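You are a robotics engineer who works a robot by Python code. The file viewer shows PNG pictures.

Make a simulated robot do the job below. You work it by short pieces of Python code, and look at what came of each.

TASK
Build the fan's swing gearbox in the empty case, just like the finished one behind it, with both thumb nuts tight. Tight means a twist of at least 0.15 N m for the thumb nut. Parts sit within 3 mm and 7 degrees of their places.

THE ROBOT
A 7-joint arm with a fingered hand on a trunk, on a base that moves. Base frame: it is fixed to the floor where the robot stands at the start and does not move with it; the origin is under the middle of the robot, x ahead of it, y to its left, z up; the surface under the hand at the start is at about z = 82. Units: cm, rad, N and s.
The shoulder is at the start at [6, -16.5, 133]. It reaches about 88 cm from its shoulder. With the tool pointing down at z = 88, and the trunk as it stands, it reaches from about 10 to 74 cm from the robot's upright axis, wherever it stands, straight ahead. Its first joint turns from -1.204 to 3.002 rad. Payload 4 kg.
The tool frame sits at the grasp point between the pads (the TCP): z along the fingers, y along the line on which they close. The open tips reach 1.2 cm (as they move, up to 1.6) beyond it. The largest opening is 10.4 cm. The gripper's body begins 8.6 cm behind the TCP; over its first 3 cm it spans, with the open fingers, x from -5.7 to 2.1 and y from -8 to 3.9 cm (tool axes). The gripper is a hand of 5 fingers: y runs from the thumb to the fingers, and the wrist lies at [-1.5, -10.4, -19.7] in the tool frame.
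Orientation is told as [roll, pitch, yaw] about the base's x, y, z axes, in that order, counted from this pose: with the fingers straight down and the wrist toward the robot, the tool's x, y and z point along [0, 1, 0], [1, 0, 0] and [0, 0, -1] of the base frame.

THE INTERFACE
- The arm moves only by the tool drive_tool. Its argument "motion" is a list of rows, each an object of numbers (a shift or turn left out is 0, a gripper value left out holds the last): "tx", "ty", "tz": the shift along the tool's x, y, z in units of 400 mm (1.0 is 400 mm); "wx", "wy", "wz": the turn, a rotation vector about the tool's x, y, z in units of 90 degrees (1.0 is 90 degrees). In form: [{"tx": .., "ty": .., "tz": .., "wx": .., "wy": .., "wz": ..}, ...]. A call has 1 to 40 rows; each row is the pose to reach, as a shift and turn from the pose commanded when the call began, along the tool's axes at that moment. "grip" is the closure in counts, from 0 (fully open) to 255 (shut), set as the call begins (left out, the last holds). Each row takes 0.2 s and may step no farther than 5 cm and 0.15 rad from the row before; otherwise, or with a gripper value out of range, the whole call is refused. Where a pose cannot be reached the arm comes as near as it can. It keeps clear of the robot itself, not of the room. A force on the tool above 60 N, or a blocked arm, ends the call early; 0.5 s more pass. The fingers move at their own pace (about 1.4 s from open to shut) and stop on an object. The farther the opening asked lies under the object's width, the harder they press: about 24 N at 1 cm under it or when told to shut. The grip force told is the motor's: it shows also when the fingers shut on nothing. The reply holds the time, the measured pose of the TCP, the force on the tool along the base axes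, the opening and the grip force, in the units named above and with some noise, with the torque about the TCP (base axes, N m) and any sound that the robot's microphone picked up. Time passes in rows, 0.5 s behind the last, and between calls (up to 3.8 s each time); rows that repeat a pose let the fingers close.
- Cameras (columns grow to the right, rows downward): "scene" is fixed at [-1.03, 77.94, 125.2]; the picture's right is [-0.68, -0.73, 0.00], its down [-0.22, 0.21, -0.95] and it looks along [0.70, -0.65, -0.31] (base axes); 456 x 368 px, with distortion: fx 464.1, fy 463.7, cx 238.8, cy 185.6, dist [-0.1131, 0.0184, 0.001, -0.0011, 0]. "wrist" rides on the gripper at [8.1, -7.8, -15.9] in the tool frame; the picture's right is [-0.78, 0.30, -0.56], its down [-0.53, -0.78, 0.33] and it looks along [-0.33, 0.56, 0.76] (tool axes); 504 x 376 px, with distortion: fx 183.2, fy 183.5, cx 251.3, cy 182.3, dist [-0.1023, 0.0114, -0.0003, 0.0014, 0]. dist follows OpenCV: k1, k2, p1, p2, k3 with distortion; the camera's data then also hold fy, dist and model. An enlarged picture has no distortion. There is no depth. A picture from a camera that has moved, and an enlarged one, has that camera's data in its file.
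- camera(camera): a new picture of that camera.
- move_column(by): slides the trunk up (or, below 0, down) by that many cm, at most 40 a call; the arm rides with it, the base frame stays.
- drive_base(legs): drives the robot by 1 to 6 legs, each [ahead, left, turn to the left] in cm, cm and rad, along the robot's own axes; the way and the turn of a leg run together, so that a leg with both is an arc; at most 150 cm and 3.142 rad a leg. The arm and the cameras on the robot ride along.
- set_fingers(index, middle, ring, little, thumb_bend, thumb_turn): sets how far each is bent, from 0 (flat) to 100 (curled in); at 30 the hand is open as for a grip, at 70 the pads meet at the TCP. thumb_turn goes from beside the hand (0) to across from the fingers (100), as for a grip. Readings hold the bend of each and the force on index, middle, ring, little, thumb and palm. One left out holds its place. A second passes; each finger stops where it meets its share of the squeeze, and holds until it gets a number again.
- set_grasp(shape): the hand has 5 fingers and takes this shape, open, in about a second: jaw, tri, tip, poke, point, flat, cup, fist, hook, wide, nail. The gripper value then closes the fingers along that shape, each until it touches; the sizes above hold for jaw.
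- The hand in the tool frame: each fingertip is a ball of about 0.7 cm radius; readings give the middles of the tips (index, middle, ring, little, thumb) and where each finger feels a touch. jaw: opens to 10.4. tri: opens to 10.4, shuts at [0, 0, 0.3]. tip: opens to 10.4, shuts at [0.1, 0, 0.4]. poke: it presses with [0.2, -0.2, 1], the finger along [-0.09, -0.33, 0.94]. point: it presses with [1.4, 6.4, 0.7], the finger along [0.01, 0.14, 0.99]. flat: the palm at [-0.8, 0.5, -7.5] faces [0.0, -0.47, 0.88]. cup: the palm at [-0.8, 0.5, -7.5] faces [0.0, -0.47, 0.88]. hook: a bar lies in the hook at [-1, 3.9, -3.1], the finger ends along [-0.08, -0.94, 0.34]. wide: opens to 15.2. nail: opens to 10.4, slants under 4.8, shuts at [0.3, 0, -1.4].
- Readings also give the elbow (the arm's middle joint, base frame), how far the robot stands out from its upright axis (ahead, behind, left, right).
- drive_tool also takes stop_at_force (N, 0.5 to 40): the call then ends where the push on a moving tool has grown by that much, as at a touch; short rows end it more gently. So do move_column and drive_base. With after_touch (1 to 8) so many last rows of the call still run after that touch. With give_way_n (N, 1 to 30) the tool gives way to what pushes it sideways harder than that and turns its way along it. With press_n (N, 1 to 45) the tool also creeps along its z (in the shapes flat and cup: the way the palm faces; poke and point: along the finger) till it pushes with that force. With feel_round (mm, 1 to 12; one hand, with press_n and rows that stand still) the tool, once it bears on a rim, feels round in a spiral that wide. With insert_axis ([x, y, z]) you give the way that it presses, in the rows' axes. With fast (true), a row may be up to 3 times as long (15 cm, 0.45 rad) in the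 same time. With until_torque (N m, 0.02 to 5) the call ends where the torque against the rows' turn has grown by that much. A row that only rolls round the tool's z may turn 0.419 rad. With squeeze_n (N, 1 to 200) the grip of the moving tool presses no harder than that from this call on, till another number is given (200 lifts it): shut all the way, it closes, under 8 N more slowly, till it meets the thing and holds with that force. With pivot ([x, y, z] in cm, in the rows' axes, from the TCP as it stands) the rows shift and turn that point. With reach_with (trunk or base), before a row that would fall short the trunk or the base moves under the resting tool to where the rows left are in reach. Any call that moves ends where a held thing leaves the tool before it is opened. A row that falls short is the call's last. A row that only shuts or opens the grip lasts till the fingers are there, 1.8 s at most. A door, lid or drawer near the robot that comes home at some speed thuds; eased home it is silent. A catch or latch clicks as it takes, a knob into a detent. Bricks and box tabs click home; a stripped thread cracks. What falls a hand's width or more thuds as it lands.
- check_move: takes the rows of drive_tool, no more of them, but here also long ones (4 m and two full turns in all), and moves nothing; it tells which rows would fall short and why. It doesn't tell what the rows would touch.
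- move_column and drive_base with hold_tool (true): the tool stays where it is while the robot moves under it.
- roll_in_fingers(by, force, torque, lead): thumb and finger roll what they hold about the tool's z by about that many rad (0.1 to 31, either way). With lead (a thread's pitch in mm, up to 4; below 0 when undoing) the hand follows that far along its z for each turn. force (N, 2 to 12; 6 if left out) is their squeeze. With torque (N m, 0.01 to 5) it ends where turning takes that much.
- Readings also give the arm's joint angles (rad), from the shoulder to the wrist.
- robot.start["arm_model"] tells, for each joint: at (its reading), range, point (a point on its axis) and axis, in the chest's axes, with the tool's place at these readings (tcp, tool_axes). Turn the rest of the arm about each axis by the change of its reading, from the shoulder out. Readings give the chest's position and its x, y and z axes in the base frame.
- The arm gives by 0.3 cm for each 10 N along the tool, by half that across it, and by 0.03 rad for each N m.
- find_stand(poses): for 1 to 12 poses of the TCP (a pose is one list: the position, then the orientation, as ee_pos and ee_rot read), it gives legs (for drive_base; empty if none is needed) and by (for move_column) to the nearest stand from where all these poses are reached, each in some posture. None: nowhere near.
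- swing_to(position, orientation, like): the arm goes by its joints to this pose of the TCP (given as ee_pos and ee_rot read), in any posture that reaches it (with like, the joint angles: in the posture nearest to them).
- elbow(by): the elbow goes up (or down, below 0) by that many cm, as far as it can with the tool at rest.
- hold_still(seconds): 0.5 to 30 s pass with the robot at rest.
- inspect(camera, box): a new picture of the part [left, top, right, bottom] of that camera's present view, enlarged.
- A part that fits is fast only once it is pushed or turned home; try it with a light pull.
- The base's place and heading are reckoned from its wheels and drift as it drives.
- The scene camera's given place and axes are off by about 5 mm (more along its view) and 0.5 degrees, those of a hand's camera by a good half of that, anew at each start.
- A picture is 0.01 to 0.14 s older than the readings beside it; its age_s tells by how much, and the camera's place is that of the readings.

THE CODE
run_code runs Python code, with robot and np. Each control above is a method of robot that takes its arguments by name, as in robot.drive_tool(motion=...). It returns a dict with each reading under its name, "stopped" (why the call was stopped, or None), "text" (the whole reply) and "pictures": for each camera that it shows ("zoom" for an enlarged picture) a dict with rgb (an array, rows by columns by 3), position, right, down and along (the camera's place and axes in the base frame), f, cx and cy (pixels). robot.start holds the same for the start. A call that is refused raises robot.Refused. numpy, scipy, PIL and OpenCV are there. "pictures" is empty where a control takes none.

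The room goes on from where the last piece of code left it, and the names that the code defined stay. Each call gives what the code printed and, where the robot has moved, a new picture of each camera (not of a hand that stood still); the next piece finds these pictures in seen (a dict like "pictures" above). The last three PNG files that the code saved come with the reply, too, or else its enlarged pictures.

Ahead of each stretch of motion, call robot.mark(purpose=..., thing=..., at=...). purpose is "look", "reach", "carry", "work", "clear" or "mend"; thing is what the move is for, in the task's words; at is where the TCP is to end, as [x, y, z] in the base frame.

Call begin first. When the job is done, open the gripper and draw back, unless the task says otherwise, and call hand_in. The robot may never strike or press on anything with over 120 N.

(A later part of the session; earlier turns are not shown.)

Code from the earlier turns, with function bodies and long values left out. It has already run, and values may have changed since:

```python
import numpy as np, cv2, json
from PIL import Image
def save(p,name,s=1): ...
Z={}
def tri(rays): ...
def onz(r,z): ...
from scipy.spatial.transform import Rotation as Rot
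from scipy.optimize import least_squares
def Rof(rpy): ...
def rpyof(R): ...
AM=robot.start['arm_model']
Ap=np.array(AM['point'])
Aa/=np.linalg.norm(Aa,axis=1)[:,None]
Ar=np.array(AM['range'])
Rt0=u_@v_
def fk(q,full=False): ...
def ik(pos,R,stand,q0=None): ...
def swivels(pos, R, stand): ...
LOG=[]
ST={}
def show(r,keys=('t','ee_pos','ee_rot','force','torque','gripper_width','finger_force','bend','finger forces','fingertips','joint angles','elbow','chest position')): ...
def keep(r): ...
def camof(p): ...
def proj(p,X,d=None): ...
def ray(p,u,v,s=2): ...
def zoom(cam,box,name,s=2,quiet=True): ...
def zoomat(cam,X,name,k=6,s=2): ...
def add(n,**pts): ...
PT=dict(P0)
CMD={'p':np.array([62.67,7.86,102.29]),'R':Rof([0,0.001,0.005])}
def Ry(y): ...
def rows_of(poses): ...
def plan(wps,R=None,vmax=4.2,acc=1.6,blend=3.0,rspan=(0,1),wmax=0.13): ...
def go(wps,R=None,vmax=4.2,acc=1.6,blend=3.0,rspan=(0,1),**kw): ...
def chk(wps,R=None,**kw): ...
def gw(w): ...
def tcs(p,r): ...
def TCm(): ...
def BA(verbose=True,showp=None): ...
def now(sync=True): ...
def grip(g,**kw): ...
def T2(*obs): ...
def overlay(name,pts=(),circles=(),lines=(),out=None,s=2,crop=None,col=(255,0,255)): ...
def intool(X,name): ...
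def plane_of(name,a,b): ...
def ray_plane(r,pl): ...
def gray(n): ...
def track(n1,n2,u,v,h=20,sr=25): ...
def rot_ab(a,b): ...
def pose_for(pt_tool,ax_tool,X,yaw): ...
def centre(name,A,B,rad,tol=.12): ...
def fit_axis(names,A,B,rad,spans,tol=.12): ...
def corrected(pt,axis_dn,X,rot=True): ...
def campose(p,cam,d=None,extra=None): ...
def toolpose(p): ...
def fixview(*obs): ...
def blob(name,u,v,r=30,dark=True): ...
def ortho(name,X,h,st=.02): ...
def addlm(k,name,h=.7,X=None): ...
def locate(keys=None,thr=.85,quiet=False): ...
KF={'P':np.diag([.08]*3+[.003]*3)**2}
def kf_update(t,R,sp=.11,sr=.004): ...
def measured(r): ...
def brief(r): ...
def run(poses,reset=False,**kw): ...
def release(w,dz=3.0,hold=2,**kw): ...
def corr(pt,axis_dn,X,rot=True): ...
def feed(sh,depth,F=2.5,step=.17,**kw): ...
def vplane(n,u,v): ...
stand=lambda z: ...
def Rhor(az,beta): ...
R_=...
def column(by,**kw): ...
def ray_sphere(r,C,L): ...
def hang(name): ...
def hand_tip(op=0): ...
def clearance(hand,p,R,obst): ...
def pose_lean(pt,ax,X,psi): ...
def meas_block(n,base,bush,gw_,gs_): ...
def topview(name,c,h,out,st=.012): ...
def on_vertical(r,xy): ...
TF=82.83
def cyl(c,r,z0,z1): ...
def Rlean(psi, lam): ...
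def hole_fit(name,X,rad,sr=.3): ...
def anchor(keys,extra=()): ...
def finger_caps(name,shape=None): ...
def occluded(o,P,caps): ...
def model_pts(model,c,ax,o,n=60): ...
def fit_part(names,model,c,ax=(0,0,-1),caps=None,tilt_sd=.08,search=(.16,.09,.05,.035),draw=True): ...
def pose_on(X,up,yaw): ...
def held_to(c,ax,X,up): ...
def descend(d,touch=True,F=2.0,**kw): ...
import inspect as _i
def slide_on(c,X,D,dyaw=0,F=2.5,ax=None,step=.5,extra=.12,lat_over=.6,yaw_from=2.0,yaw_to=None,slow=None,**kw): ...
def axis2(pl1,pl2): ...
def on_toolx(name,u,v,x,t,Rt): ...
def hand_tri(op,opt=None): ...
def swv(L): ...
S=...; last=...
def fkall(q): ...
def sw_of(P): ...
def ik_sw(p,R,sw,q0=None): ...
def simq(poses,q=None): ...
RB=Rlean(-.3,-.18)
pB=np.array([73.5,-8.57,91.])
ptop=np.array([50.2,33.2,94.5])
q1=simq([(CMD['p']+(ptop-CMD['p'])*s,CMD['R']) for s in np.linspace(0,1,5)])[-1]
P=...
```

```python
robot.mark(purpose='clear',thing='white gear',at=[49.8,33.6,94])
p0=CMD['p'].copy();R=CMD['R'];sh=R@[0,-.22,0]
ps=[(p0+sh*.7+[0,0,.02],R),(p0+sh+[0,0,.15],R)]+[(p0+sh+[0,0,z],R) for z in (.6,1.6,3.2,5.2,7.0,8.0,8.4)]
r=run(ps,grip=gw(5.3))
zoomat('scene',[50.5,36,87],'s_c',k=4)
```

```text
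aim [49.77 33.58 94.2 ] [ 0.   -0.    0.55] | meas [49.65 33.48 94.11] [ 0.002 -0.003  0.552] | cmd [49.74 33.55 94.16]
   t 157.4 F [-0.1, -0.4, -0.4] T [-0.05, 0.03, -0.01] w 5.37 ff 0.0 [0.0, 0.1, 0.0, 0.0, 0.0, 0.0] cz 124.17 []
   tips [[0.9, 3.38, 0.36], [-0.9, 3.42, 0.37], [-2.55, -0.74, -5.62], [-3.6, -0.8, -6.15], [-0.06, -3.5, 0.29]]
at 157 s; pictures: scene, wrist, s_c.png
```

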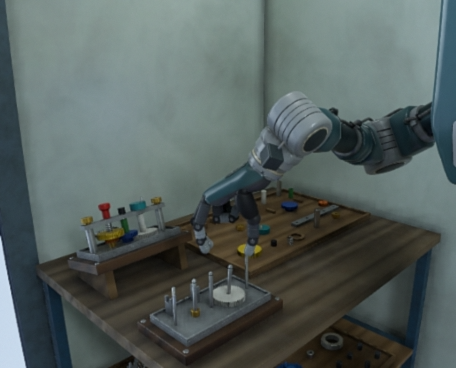

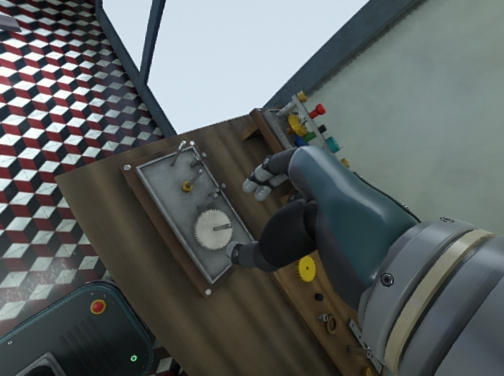

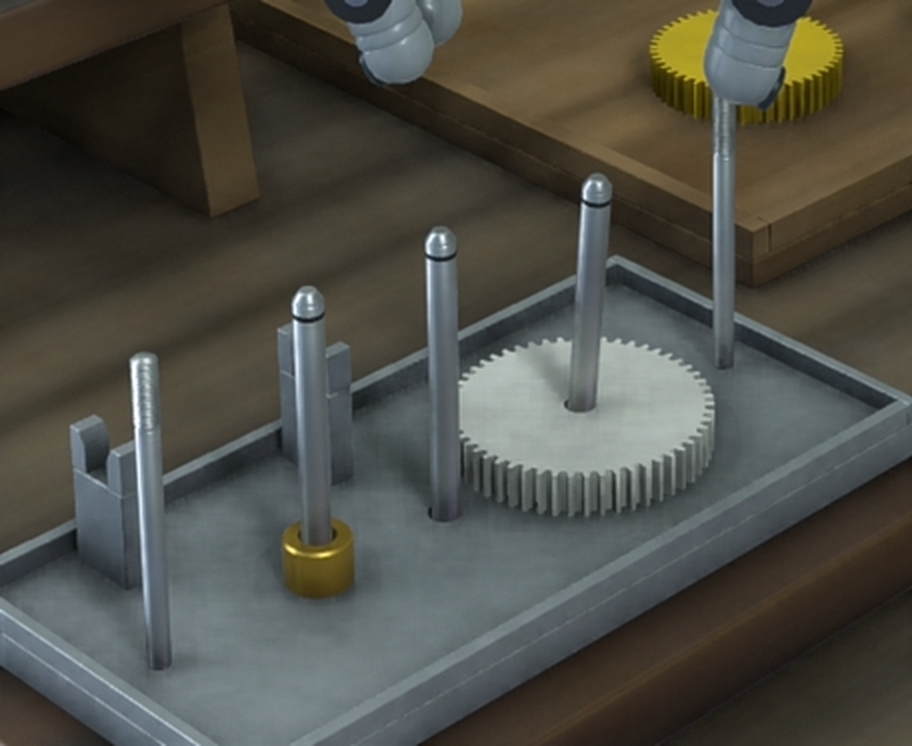

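```python
t,Rt=locate(['screwNL','screwNR','screwFL'])
zoomat('wrist',PT['h3']+[0,0,3],'w_b',k=6)
zoomat('scene',PT['h3']+[0,0,2.5],'s_a',k=6)
```

```text
miss screwFL 0.84
  used ['screwNL', 'screwNR'] view 69 [-0.0005, -0.0034, 0.0635, -0.0003, -0.0004, 0.0013] res [-0.2, -0.2, 0.4, 0.1]
  tool [49.688 33.474 94.172] [ 0.003 -0.002  0.553]
at 157 s; pictures: w_b.png, s_a.png
```

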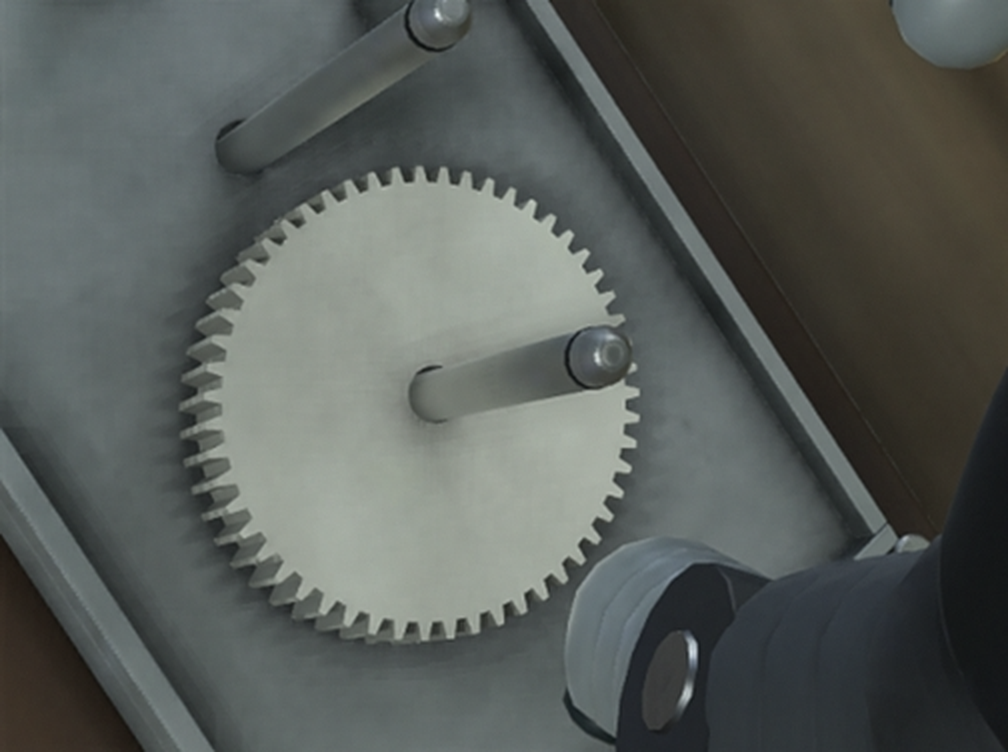

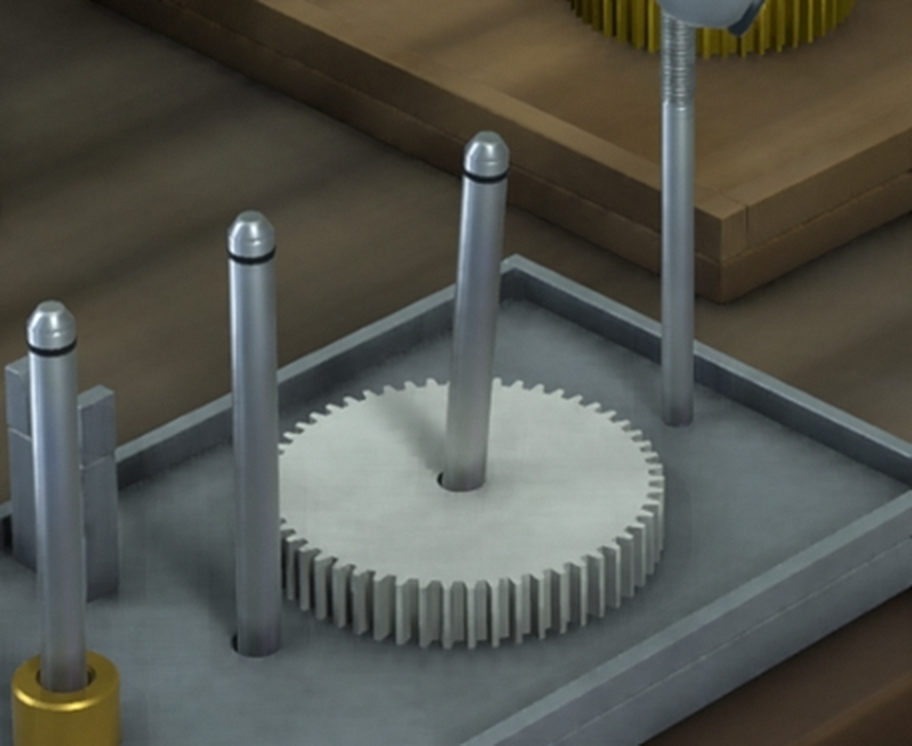

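```python
print('bore',T2(('w_b',433,394),('s_a',461.5,481))[0]-PT['h3'])
print('top',T2(('w_b',613,354),('s_a',488,136))[0]-PT['h3'])
print('h2 top',T2(('w_b',449,9),('s_a',250,216))[0]-PT['h2'])
topview('w_b',PT['h3']+[0,0,.9],3.4,'tv',st=.008)
```

```text
bore [-0.08  -0.038  0.879]
top [-0.64  -0.106  6.319]
h2 top [-0.074 -0.03   6.341]
at 157 s; pictures: tv.png
```

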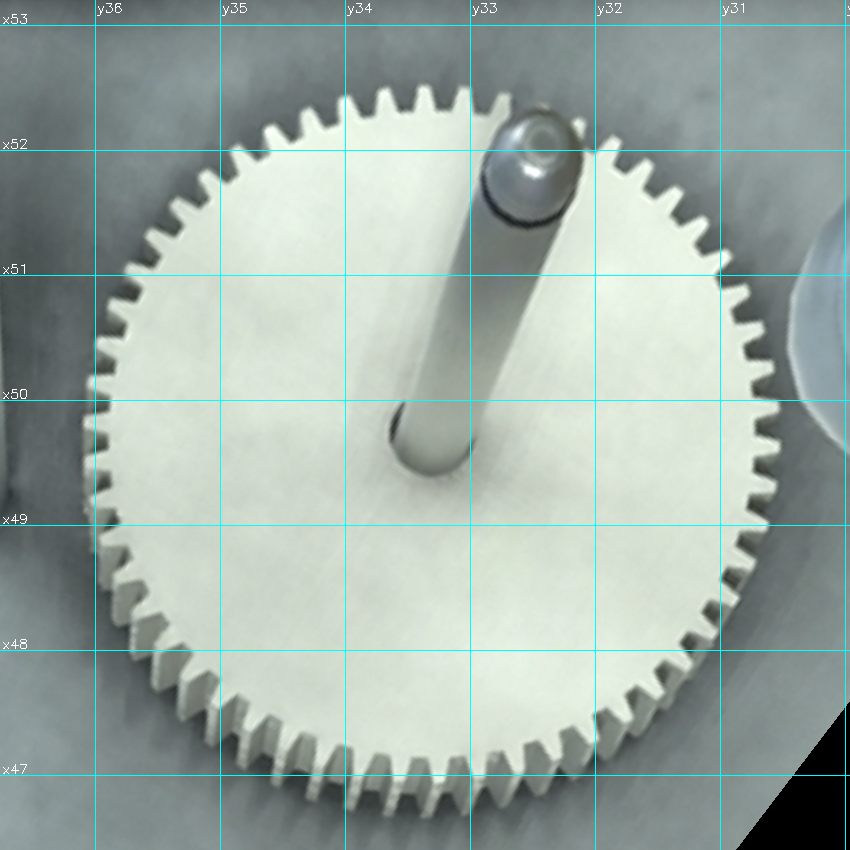

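```python
def swing(p,R,sw=.2,show=False):
    q2,e=ik_sw(np.array(p,float),R,sw);assert e<.05,e
    q1=np.array(ST['joint angles'])
    if show:
        for s in np.linspace(0,1,9):
            P,t,Rq=fkall(q1+(q2-q1)*s);print('  ',t.round(1),rpyof(Rq).round(2),P[3].round(1),P[5].round(1))
        return
    r=keep(robot.swing_to(position=[float(v) for v in p],orientation=[float(v) for v in rpyof(R)],like=[float(v) for v in q2]))
    CMD['p']=np.array(p,float);CMD['R']=R;KF['P']=np.diag([.08]*3+[.003]*3)**2
    t,Rm=measured(r);print('swing meas',t.round(2),rpyof(Rm).round(3),'elbow',r['elbow'],r['stopped']);brief(r);return r
def shape(s):
    r=keep(robot.set_grasp(shape=s));brief(r);return r
RB=Rlean(-.3,-.16);pB=PT['blue']+[0,0,4.6]
robot.mark(purpose='reach',thing='blue gear',at=(PT['blue']).tolist())
r=swing(pB,RB,.2)
r=shape('tip')
t,Rt=anchor(['b1','b2','b4','b5','orange','sh3b','yellow'])
zoomat('wrist',PT['blue'],'w_a',k=3)
zoomat('scene',PT['blue']+[0,0,1],'s_a',k=6)
```

```text
swing meas [73.5  -8.63 89.21] [ 0.158  0.002 -0.294] elbow [32.87, -8.86, 94.95] None
   t 161.1 F [0.6, -0.6, -0.2] T [0.02, -0.03, 0.0] w 5.37 ff 0.0 [0.0, 0.0, 0.1, 0.0, 0.0, 0.0] cz 123.99 []
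   tips [[0.9, 3.38, 0.36], [-0.9, 3.42, 0.37], [-2.55, -0.74, -5.62], [-3.6, -0.8, -6.15], [-0.06, -3.5, 0.29]]
   t 162.0 F [-0.1, 0.9, -0.1] T [0.01, -0.01, -0.02] w 9.78 ff 0.1 [0.0, 0.0, 0.1, 0.0, 0.0, 0.0] cz 123.99 []
   tips [[0.0, 5.79, 0.13], [-0.86, -0.31, -4.23], [-2.55, -0.74, -5.62], [-3.6, -0.8, -6.15], [0.0, -5.82, 0.22]]
   b1 [-0.16  0.02] 0.285 0.59 0.004 True
   b2 [-0.17  0.04] 0.354 0.59 0.003 True
   b4 [-0.18  0.07] 0.354 0.58 0.004 True
   b5 [-0.17  0.09] 0.283 0.57 0.004 True
   orange [-0.17  0.06] 0.347 0.18 0.049 False
   sh3b [-0.22 -0.08] 0.356 0.53 0.004 True
view 71 [0.099, -0.0072, 0.0972, -0.0004, -0.003, 0.0014] res [-0.2, 0.2, 0.4, -0.9, 0.3, -0.6, -0.0, 1.1, -0.4, -0.0]
  tool [73.546 -8.532 89.267] [ 0.159 -0.002 -0.293] cmd [73.516 -8.567 89.226]
at 162 s; pictures: scene, wrist, w_a.png, s_a.png
```

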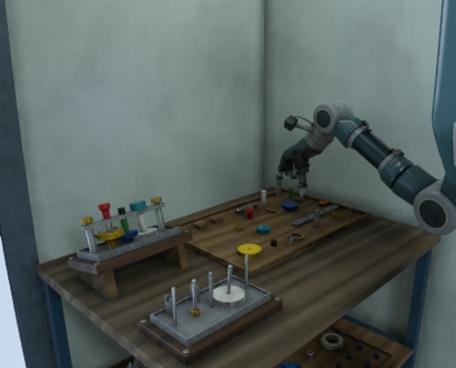

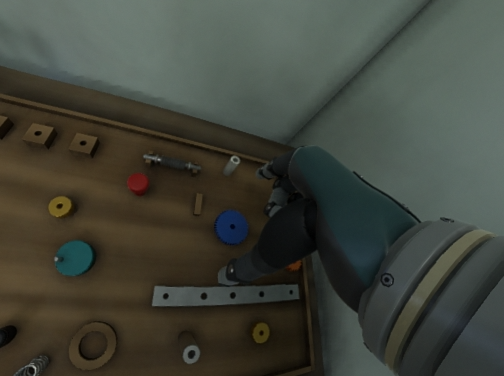

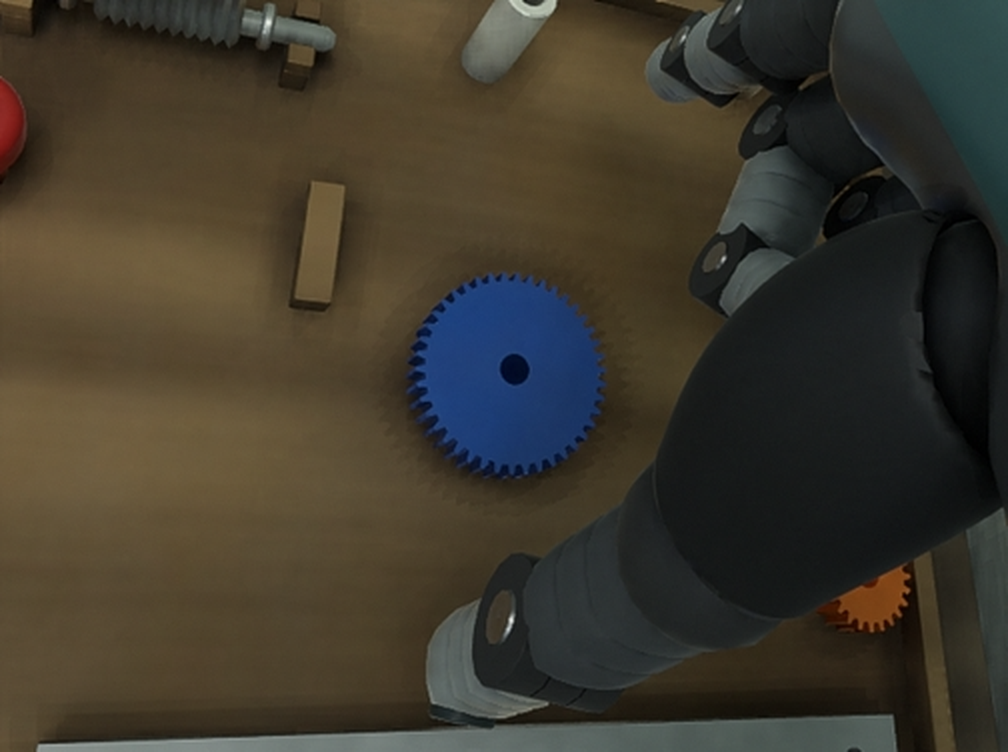

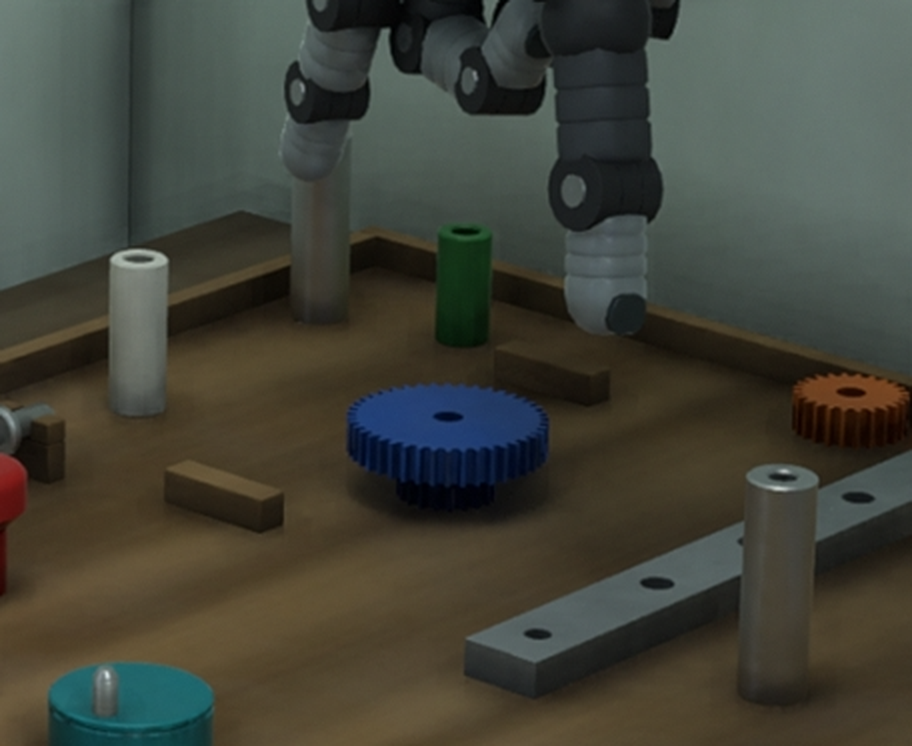

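```python
zoomat('wrist',PT['blue'],'w_b',k=6,s=0);print(hole_fit('w_b',PT['blue'],.334))
print(T2(('w_a',514.5,369),('s_a',448,416)))
zoomat('wrist',[80,0.5,84],'w_worm',k=5)
zoomat('scene',[79,0.5,84],'s_worm',k=6)
```

```text
(array([73.488, -8.545, 84.626]), np.float64(0.3354563364848777), 0.59784996509552, np.float64(0.0033355295667530484))
(array([73.483, -8.538, 84.654]), array([0.001, 0.001]))
at 162 s; pictures: w_worm.png, s_worm.png
```

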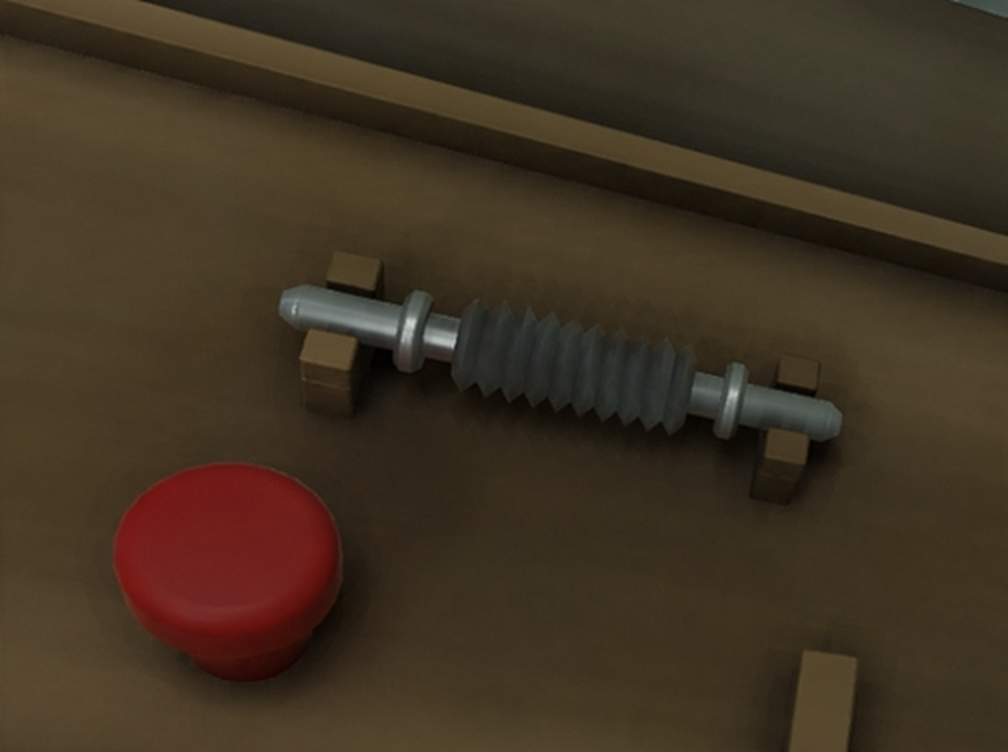

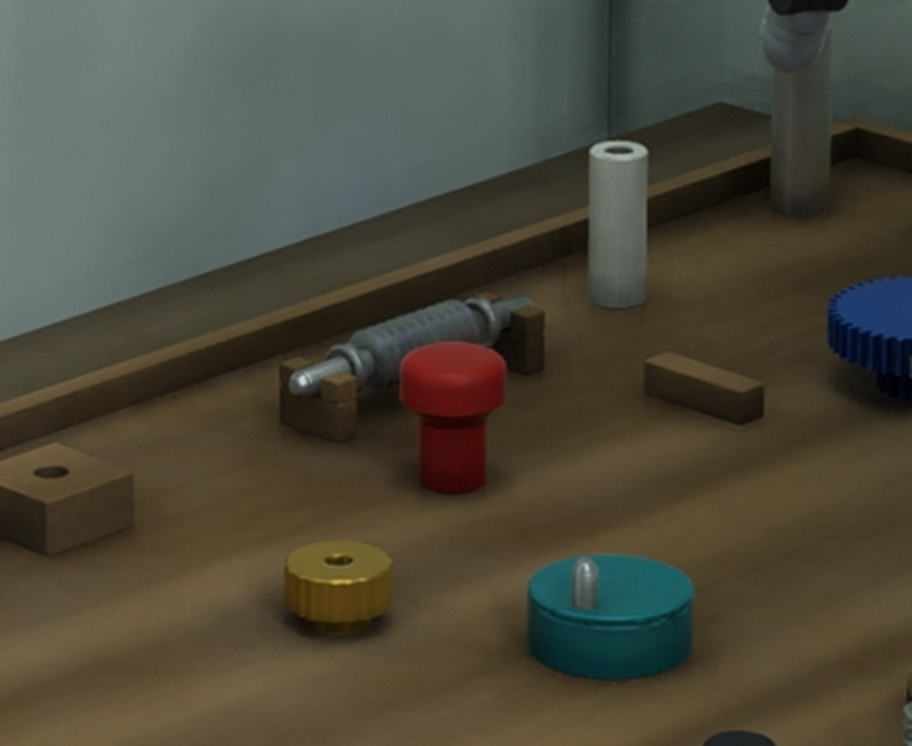

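```python
zoomat('wrist',[64,6.5,84],'w_teal',k=2.6)
zoomat('scene',[64,6.5,84],'s_teal',k=6)
zoomat('wrist',[62,-9,84],'w_spB',k=3.5)
```

```text
at 162 s; pictures: w_teal.png, s_teal.png, w_spB.png
```

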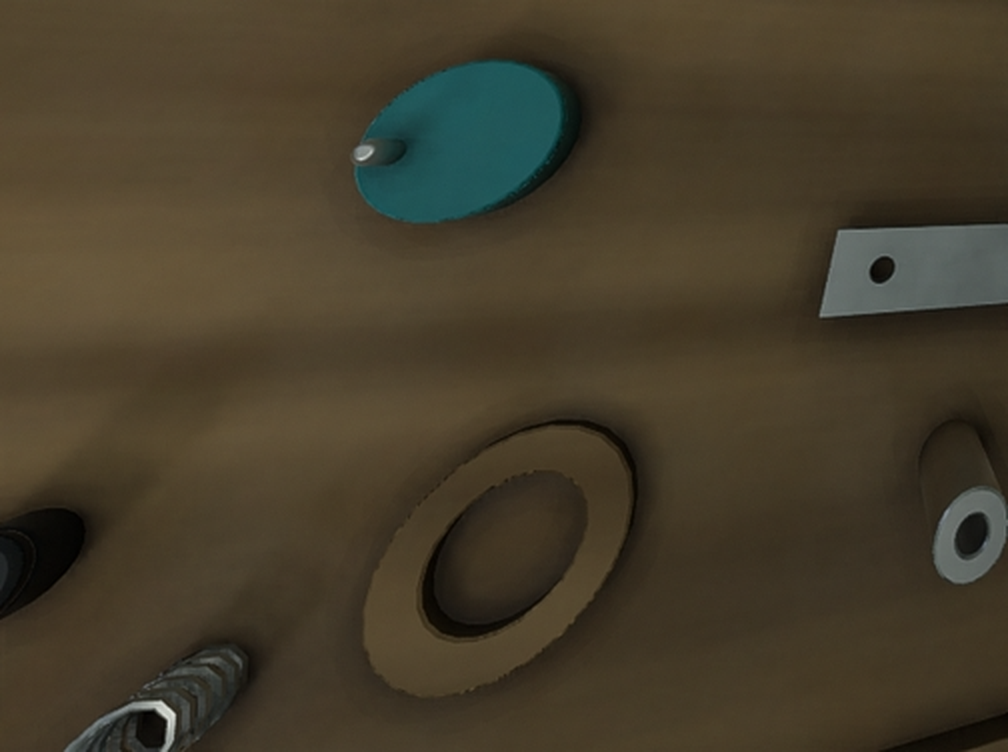

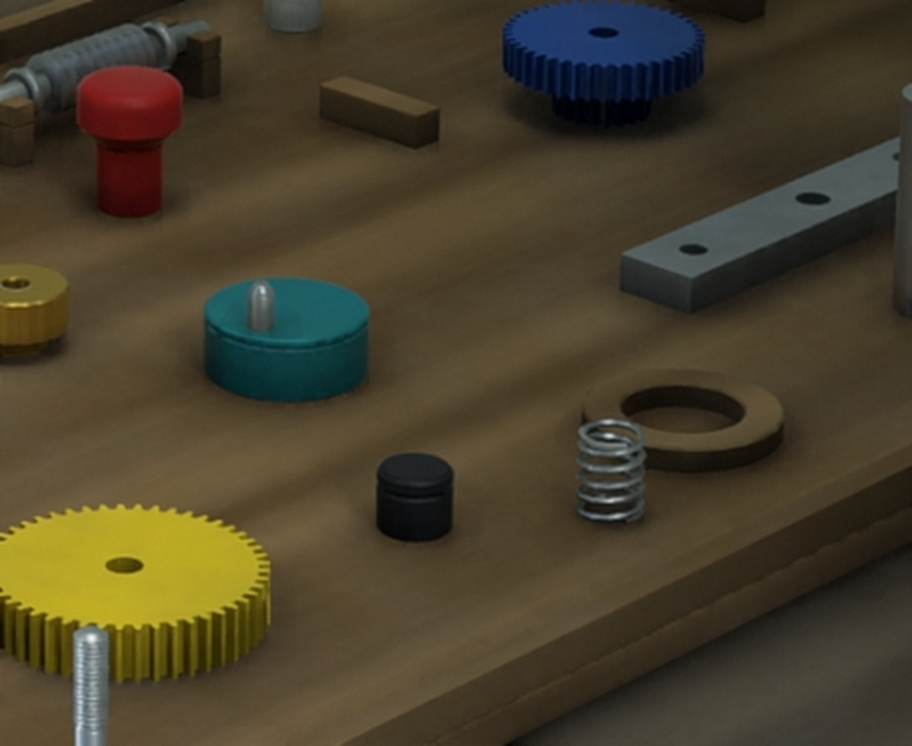

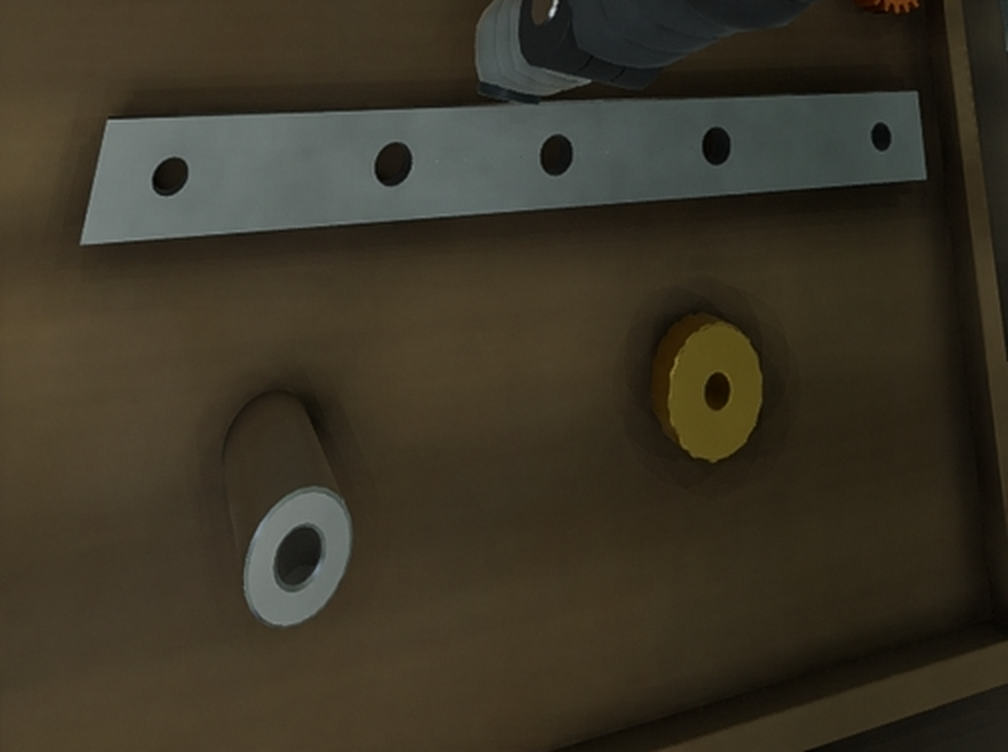

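```python
PT['blue']=np.array([73.486,-8.542,84.635])
for k,o in dict(wL=(('w_worm',282,305),('s_worm',297,383)),cL=(('w_worm',413,331),('s_worm',349,366)),cR=(('w_worm',731,400),('s_worm',485,319)),red=(('w_worm',227,541),('s_worm',453,359)),teal=(('w_teal',459,141),('s_teal',287,307)),tealpin=(('w_teal',362,154),('s_teal',260,283)),spB=(('w_spB',298,557),('s_a',782,477))).items():
    X,e=T2(*o);print(k,X.round(2),e);PT[k]=X
for k,(u,v) in dict(wR=(842,421),thL=(458,340),thR=(694,392)).items(): print(k,onz(ray(Z['w_worm'],u,v),84.0).round(2))
print('spring base',onz(ray(Z['s_teal'],611,511),TF),onz(ray(Z['w_teal'],213,680),TF))
b=onz(ray(Z['s_teal'],611,511),TF);print(on_vertical(ray(Z['s_teal'],611,431),b))
print('ring',onz(ray(Z['s_teal'],683,408),TF+.5))
print('nut2',onz(ray(Z['w_spB'],717,391),84.15))
overlay('w_worm',circles=[(PT['red'],1.1),(PT['red']-[0,0,.95],1.15),(np.r_[PT['red'][:2],TF],.72),((PT['cL']+PT['cR'])/2,.65,PT['cL']-PT['cR']),(PT['cL'],.45,PT['cL']-PT['cR'])],out='o1.png')
overlay('s_teal',circles=[(PT['teal'],1.6),(np.r_[PT['teal'][:2],TF],1.6),(PT['black'],.68),(np.r_[PT['black'][:2],TF],.68),(b,.58),(PT['yellow'],2.6),(PT['red']-[0,0,.95],1.15)],out='o2.png')
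```

```text
wL [80.4   3.6  84.13] [0.011 0.011]
cL [80.48  2.06 84.12] [0.015 0.015]
cR [80.61 -2.05 84.15] [0.043 0.043]
red [76.38  2.92 85.59] [0.003 0.003]
teal [68.04  6.67 84.18] [0.02 0.02]
tealpin [67.75  7.7  85.05] [0.036 0.036]
spB [61.6  -4.8  87.41] [0.002 0.002]
wR [80.86 -3.61 84.  ]
thL [80.6   1.54 84.  ]
thR [80.72 -1.53 84.  ]
spring base [59.54  6.9  82.83] [59.688  6.8   82.83 ]
[59.575  6.93  84.41 ]
ring [60.968  3.275 83.33 ]
nut2 [ 61.982 -12.961  84.15 ]
at 162 s; pictures: o1.png, o2.png
```

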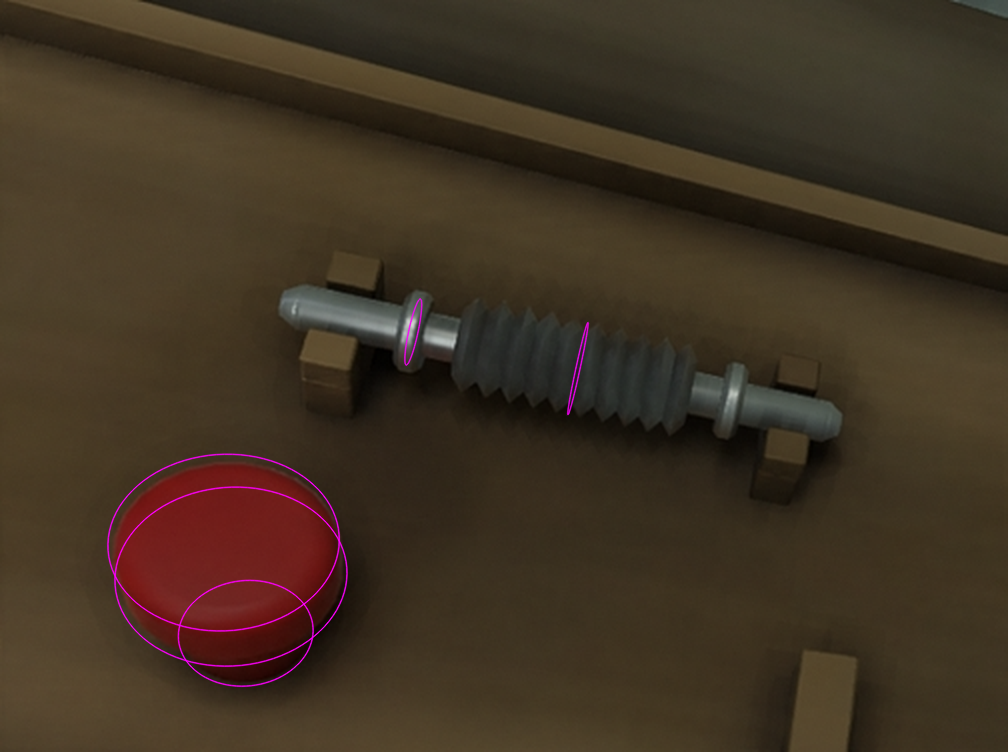

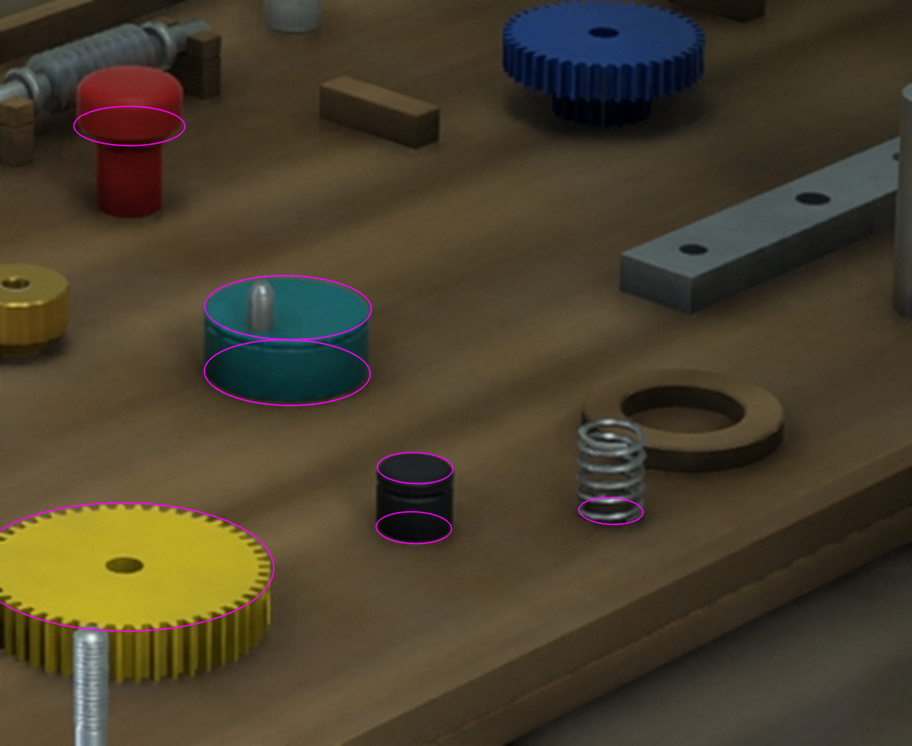

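```python
PT['spring']=np.array([59.62,6.85,84.41]);PT['nut2']=np.array([61.98,-12.97,84.15])
def tcp_for(G,R,pt=(.05,-.1,.35)): return np.array(G,float)-R@np.array(pt)
G=np.r_[PT['blue'][:2],TF+1.42];pg=tcp_for(G,RB);off=t-CMD['p'];print(pg,off)
robot.mark(purpose='reach',thing='blue gear',at=pg.tolist())
r=go([pg-off+[0,0,2.2],pg-off],RB,vmax=1.3,acc=.45,grip=gw(5.4))
t,Rt=anchor(['b1','b2','b4','b5','sh3b'])
zoomat('wrist',PT['blue'],'w_a',k=4)
zoomat('scene',PT['blue']+[0,0,1],'s_a',k=6)
print('gear in tool',Rt.T@(G-t))
```

```text
[73.55  -8.672 84.588] [0.03  0.034 0.04 ]
aim [73.52 -8.71 84.55] [ 0.16  0.   -0.3 ] | meas [73.59 -8.71 84.51] [ 0.159  0.002 -0.294] | cmd [73.54 -8.71 84.53]
   t 163.9 F [0.3, 0.2, -0.4] T [-0.03, -0.02, -0.01] w 5.38 ff 0.0 [0.0, 0.0, 0.0, 0.0, 0.0, 0.1] cz 123.99 []
   tips [[0.02, 3.48, 0.41], [-0.86, -0.37, -4.73], [-2.55, -0.74, -5.62], [-3.6, -0.8, -6.15], [0.03, -3.41, 0.29]]
   b1 [-0.02  0.03] 0.287 0.59 0.003 True
   b2 [-0.04  0.04] 0.356 0.59 0.004 True
   b4 [-0.04  0.06] 0.355 0.57 0.004 True
   b5 [-0.04  0.06] 0.283 0.57 0.004 True
   sh3b [-0.05 -0.03] 0.356 0.52 0.006 True
view 72 [0.0141, -0.026, 0.0472, 0.0001, -0.0009, 0.0012] res [0.2, 0.4, 0.1, -1.2, 0.6, 0.1, -0.5, 0.8, -0.4, 0.1]
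  tool [73.612 -8.708 84.6  ] [ 0.16   0.001 -0.293] cmd [73.542 -8.707 84.534]
gear in tool [ 0.066 -0.168  0.365]
at 164 s; pictures: scene, wrist, w_a.png, s_a.png
```

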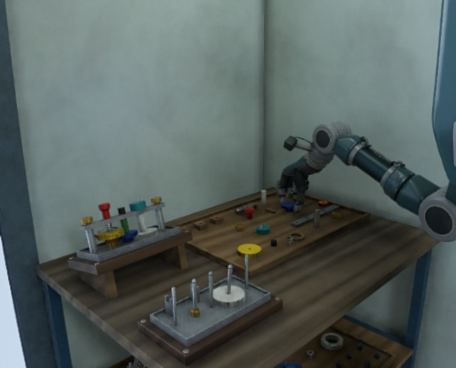

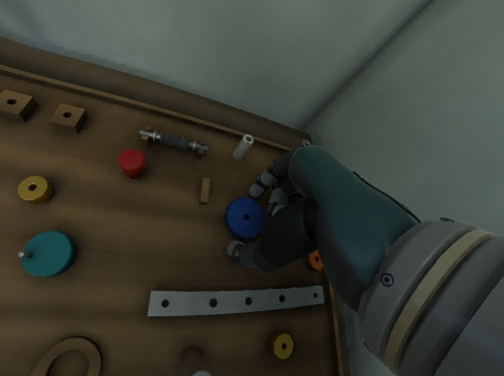

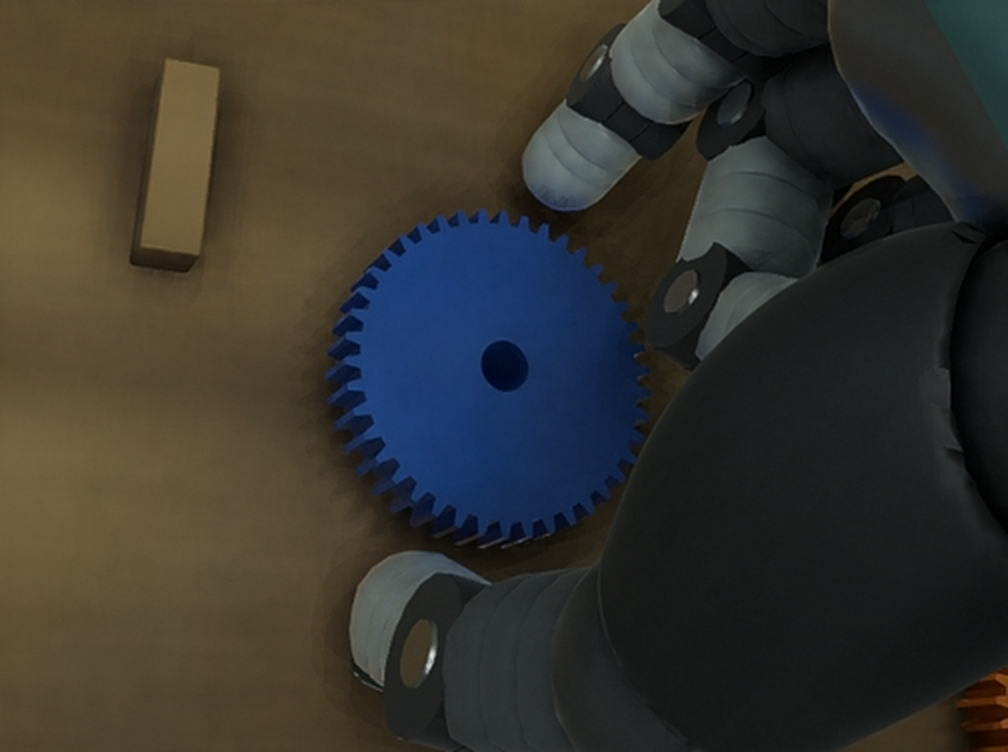

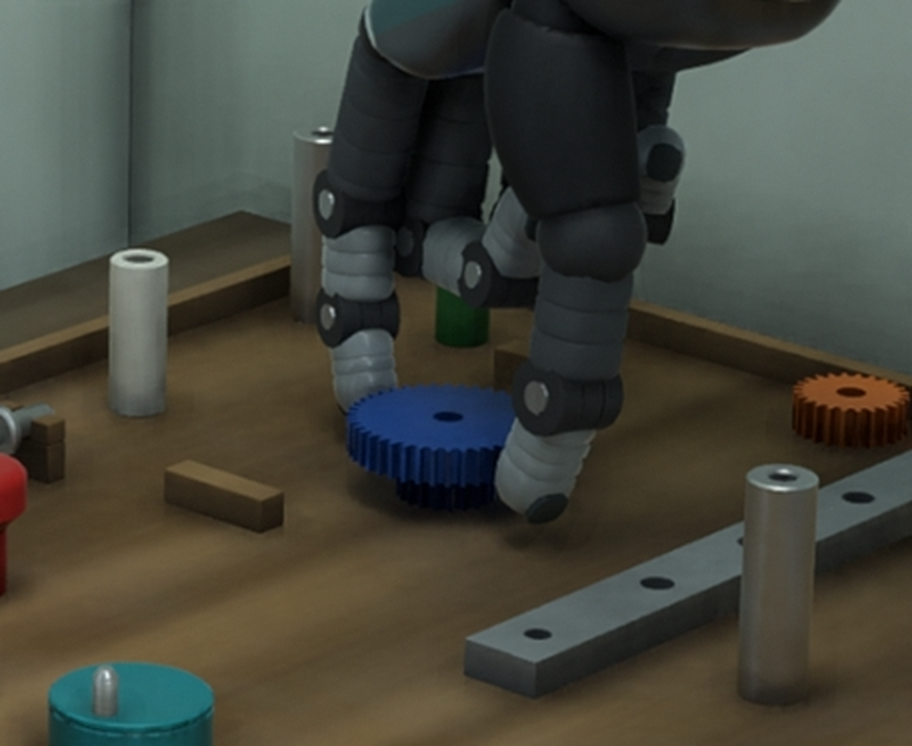

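```python
r=grip(255,squeeze_n=6)
if min(r['finger forces'][0],r['finger forces'][4])>3:
    robot.mark(purpose='carry',thing='blue gear',at=[49.8,37.1,93.5])
    p0=CMD['p'].copy();R=CMD['R']
    r=run([(p0+[0,0,z],R) for z in (.25,.8,1.7,2.8,3.6,4.0)])
t,Rt=anchor(['b1','b2','b4','b5','sh3b'])
c=t+Rt@[.06,-.15,0]
zoomat('wrist',c,'w_a',k=4)
zoomat('scene',c,'s_a',k=6)
```

```text
aim [73.54 -8.71 84.53] [ 0.16   0.001 -0.298] | meas [73.59 -8.7  84.51] [ 0.159  0.003 -0.294] | cmd [73.54 -8.71 84.53]
   t 165.4 F [-0.2, -0.2, -0.1] T [-0.01, 0.01, 0.01] w 3.67 ff 6.7 [5.4, 0.1, 0.0, 0.0, 5.4, 0.0] cz 123.99 ['mean force: [-0.09, 0.04, 0.12]', 'touch: [[0.12, 1.94, 0.34], -, -, -, [-0.13, -2.04, 0.32]]']
   tips [[0.13, 2.44, 0.43], [-0.89, -0.48, -5.1], [-2.51, -0.66, -5.94], [-3.61, -0.66, -6.6], [-0.01, -2.73, 0.35]]
aim [73.54 -8.71 88.53] [ 0.16   0.001 -0.298] | meas [73.56 -8.55 88.53] [ 0.158  0.002 -0.295] | cmd [73.55 -8.66 88.53]
   t 167.0 F [-0.7, -0.7, 0.0] T [-0.01, -0.04, 0.0] w 3.56 ff 6.0 [5.5, 0.0, 0.0, 0.0, 5.6, 0.0] cz 123.99 ['touch: [[0.11, 1.88, 0.4], -, -, -, [-0.11, -2.15, 0.33]]']
   tips [[0.03, 2.43, 0.42], [-0.89, -0.16, -5.9], [-2.52, -0.44, -6.51], [-3.59, -0.66, -7.01], [-0.01, -2.73, 0.35]]
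   b1 [-0.1   0.09] 0.286 0.6 0.004 True
   b2 [-0.13  0.1 ] 0.355 0.6 0.004 True
   b4 [-0.14  0.12] 0.355 0.57 0.004 True
   b5 [-0.14  0.11] 0.284 0.58 0.004 True
   sh3b [-0.11  0.  ] 0.357 0.52 0.005 True
view 74 [0.0625, -0.0747, 0.0478, -0.0003, -0.0021, 0.003] res [-0.1, 0.8, 0.7, -1.2, 0.4, -0.5, -0.6, 0.8, -0.3, -0.1]
  tool [73.63  -8.569 88.591] [ 0.159 -0.001 -0.294] cmd [73.548 -8.664 88.533]
at 167 s; pictures: scene, wrist, w_a.png, s_a.png
```

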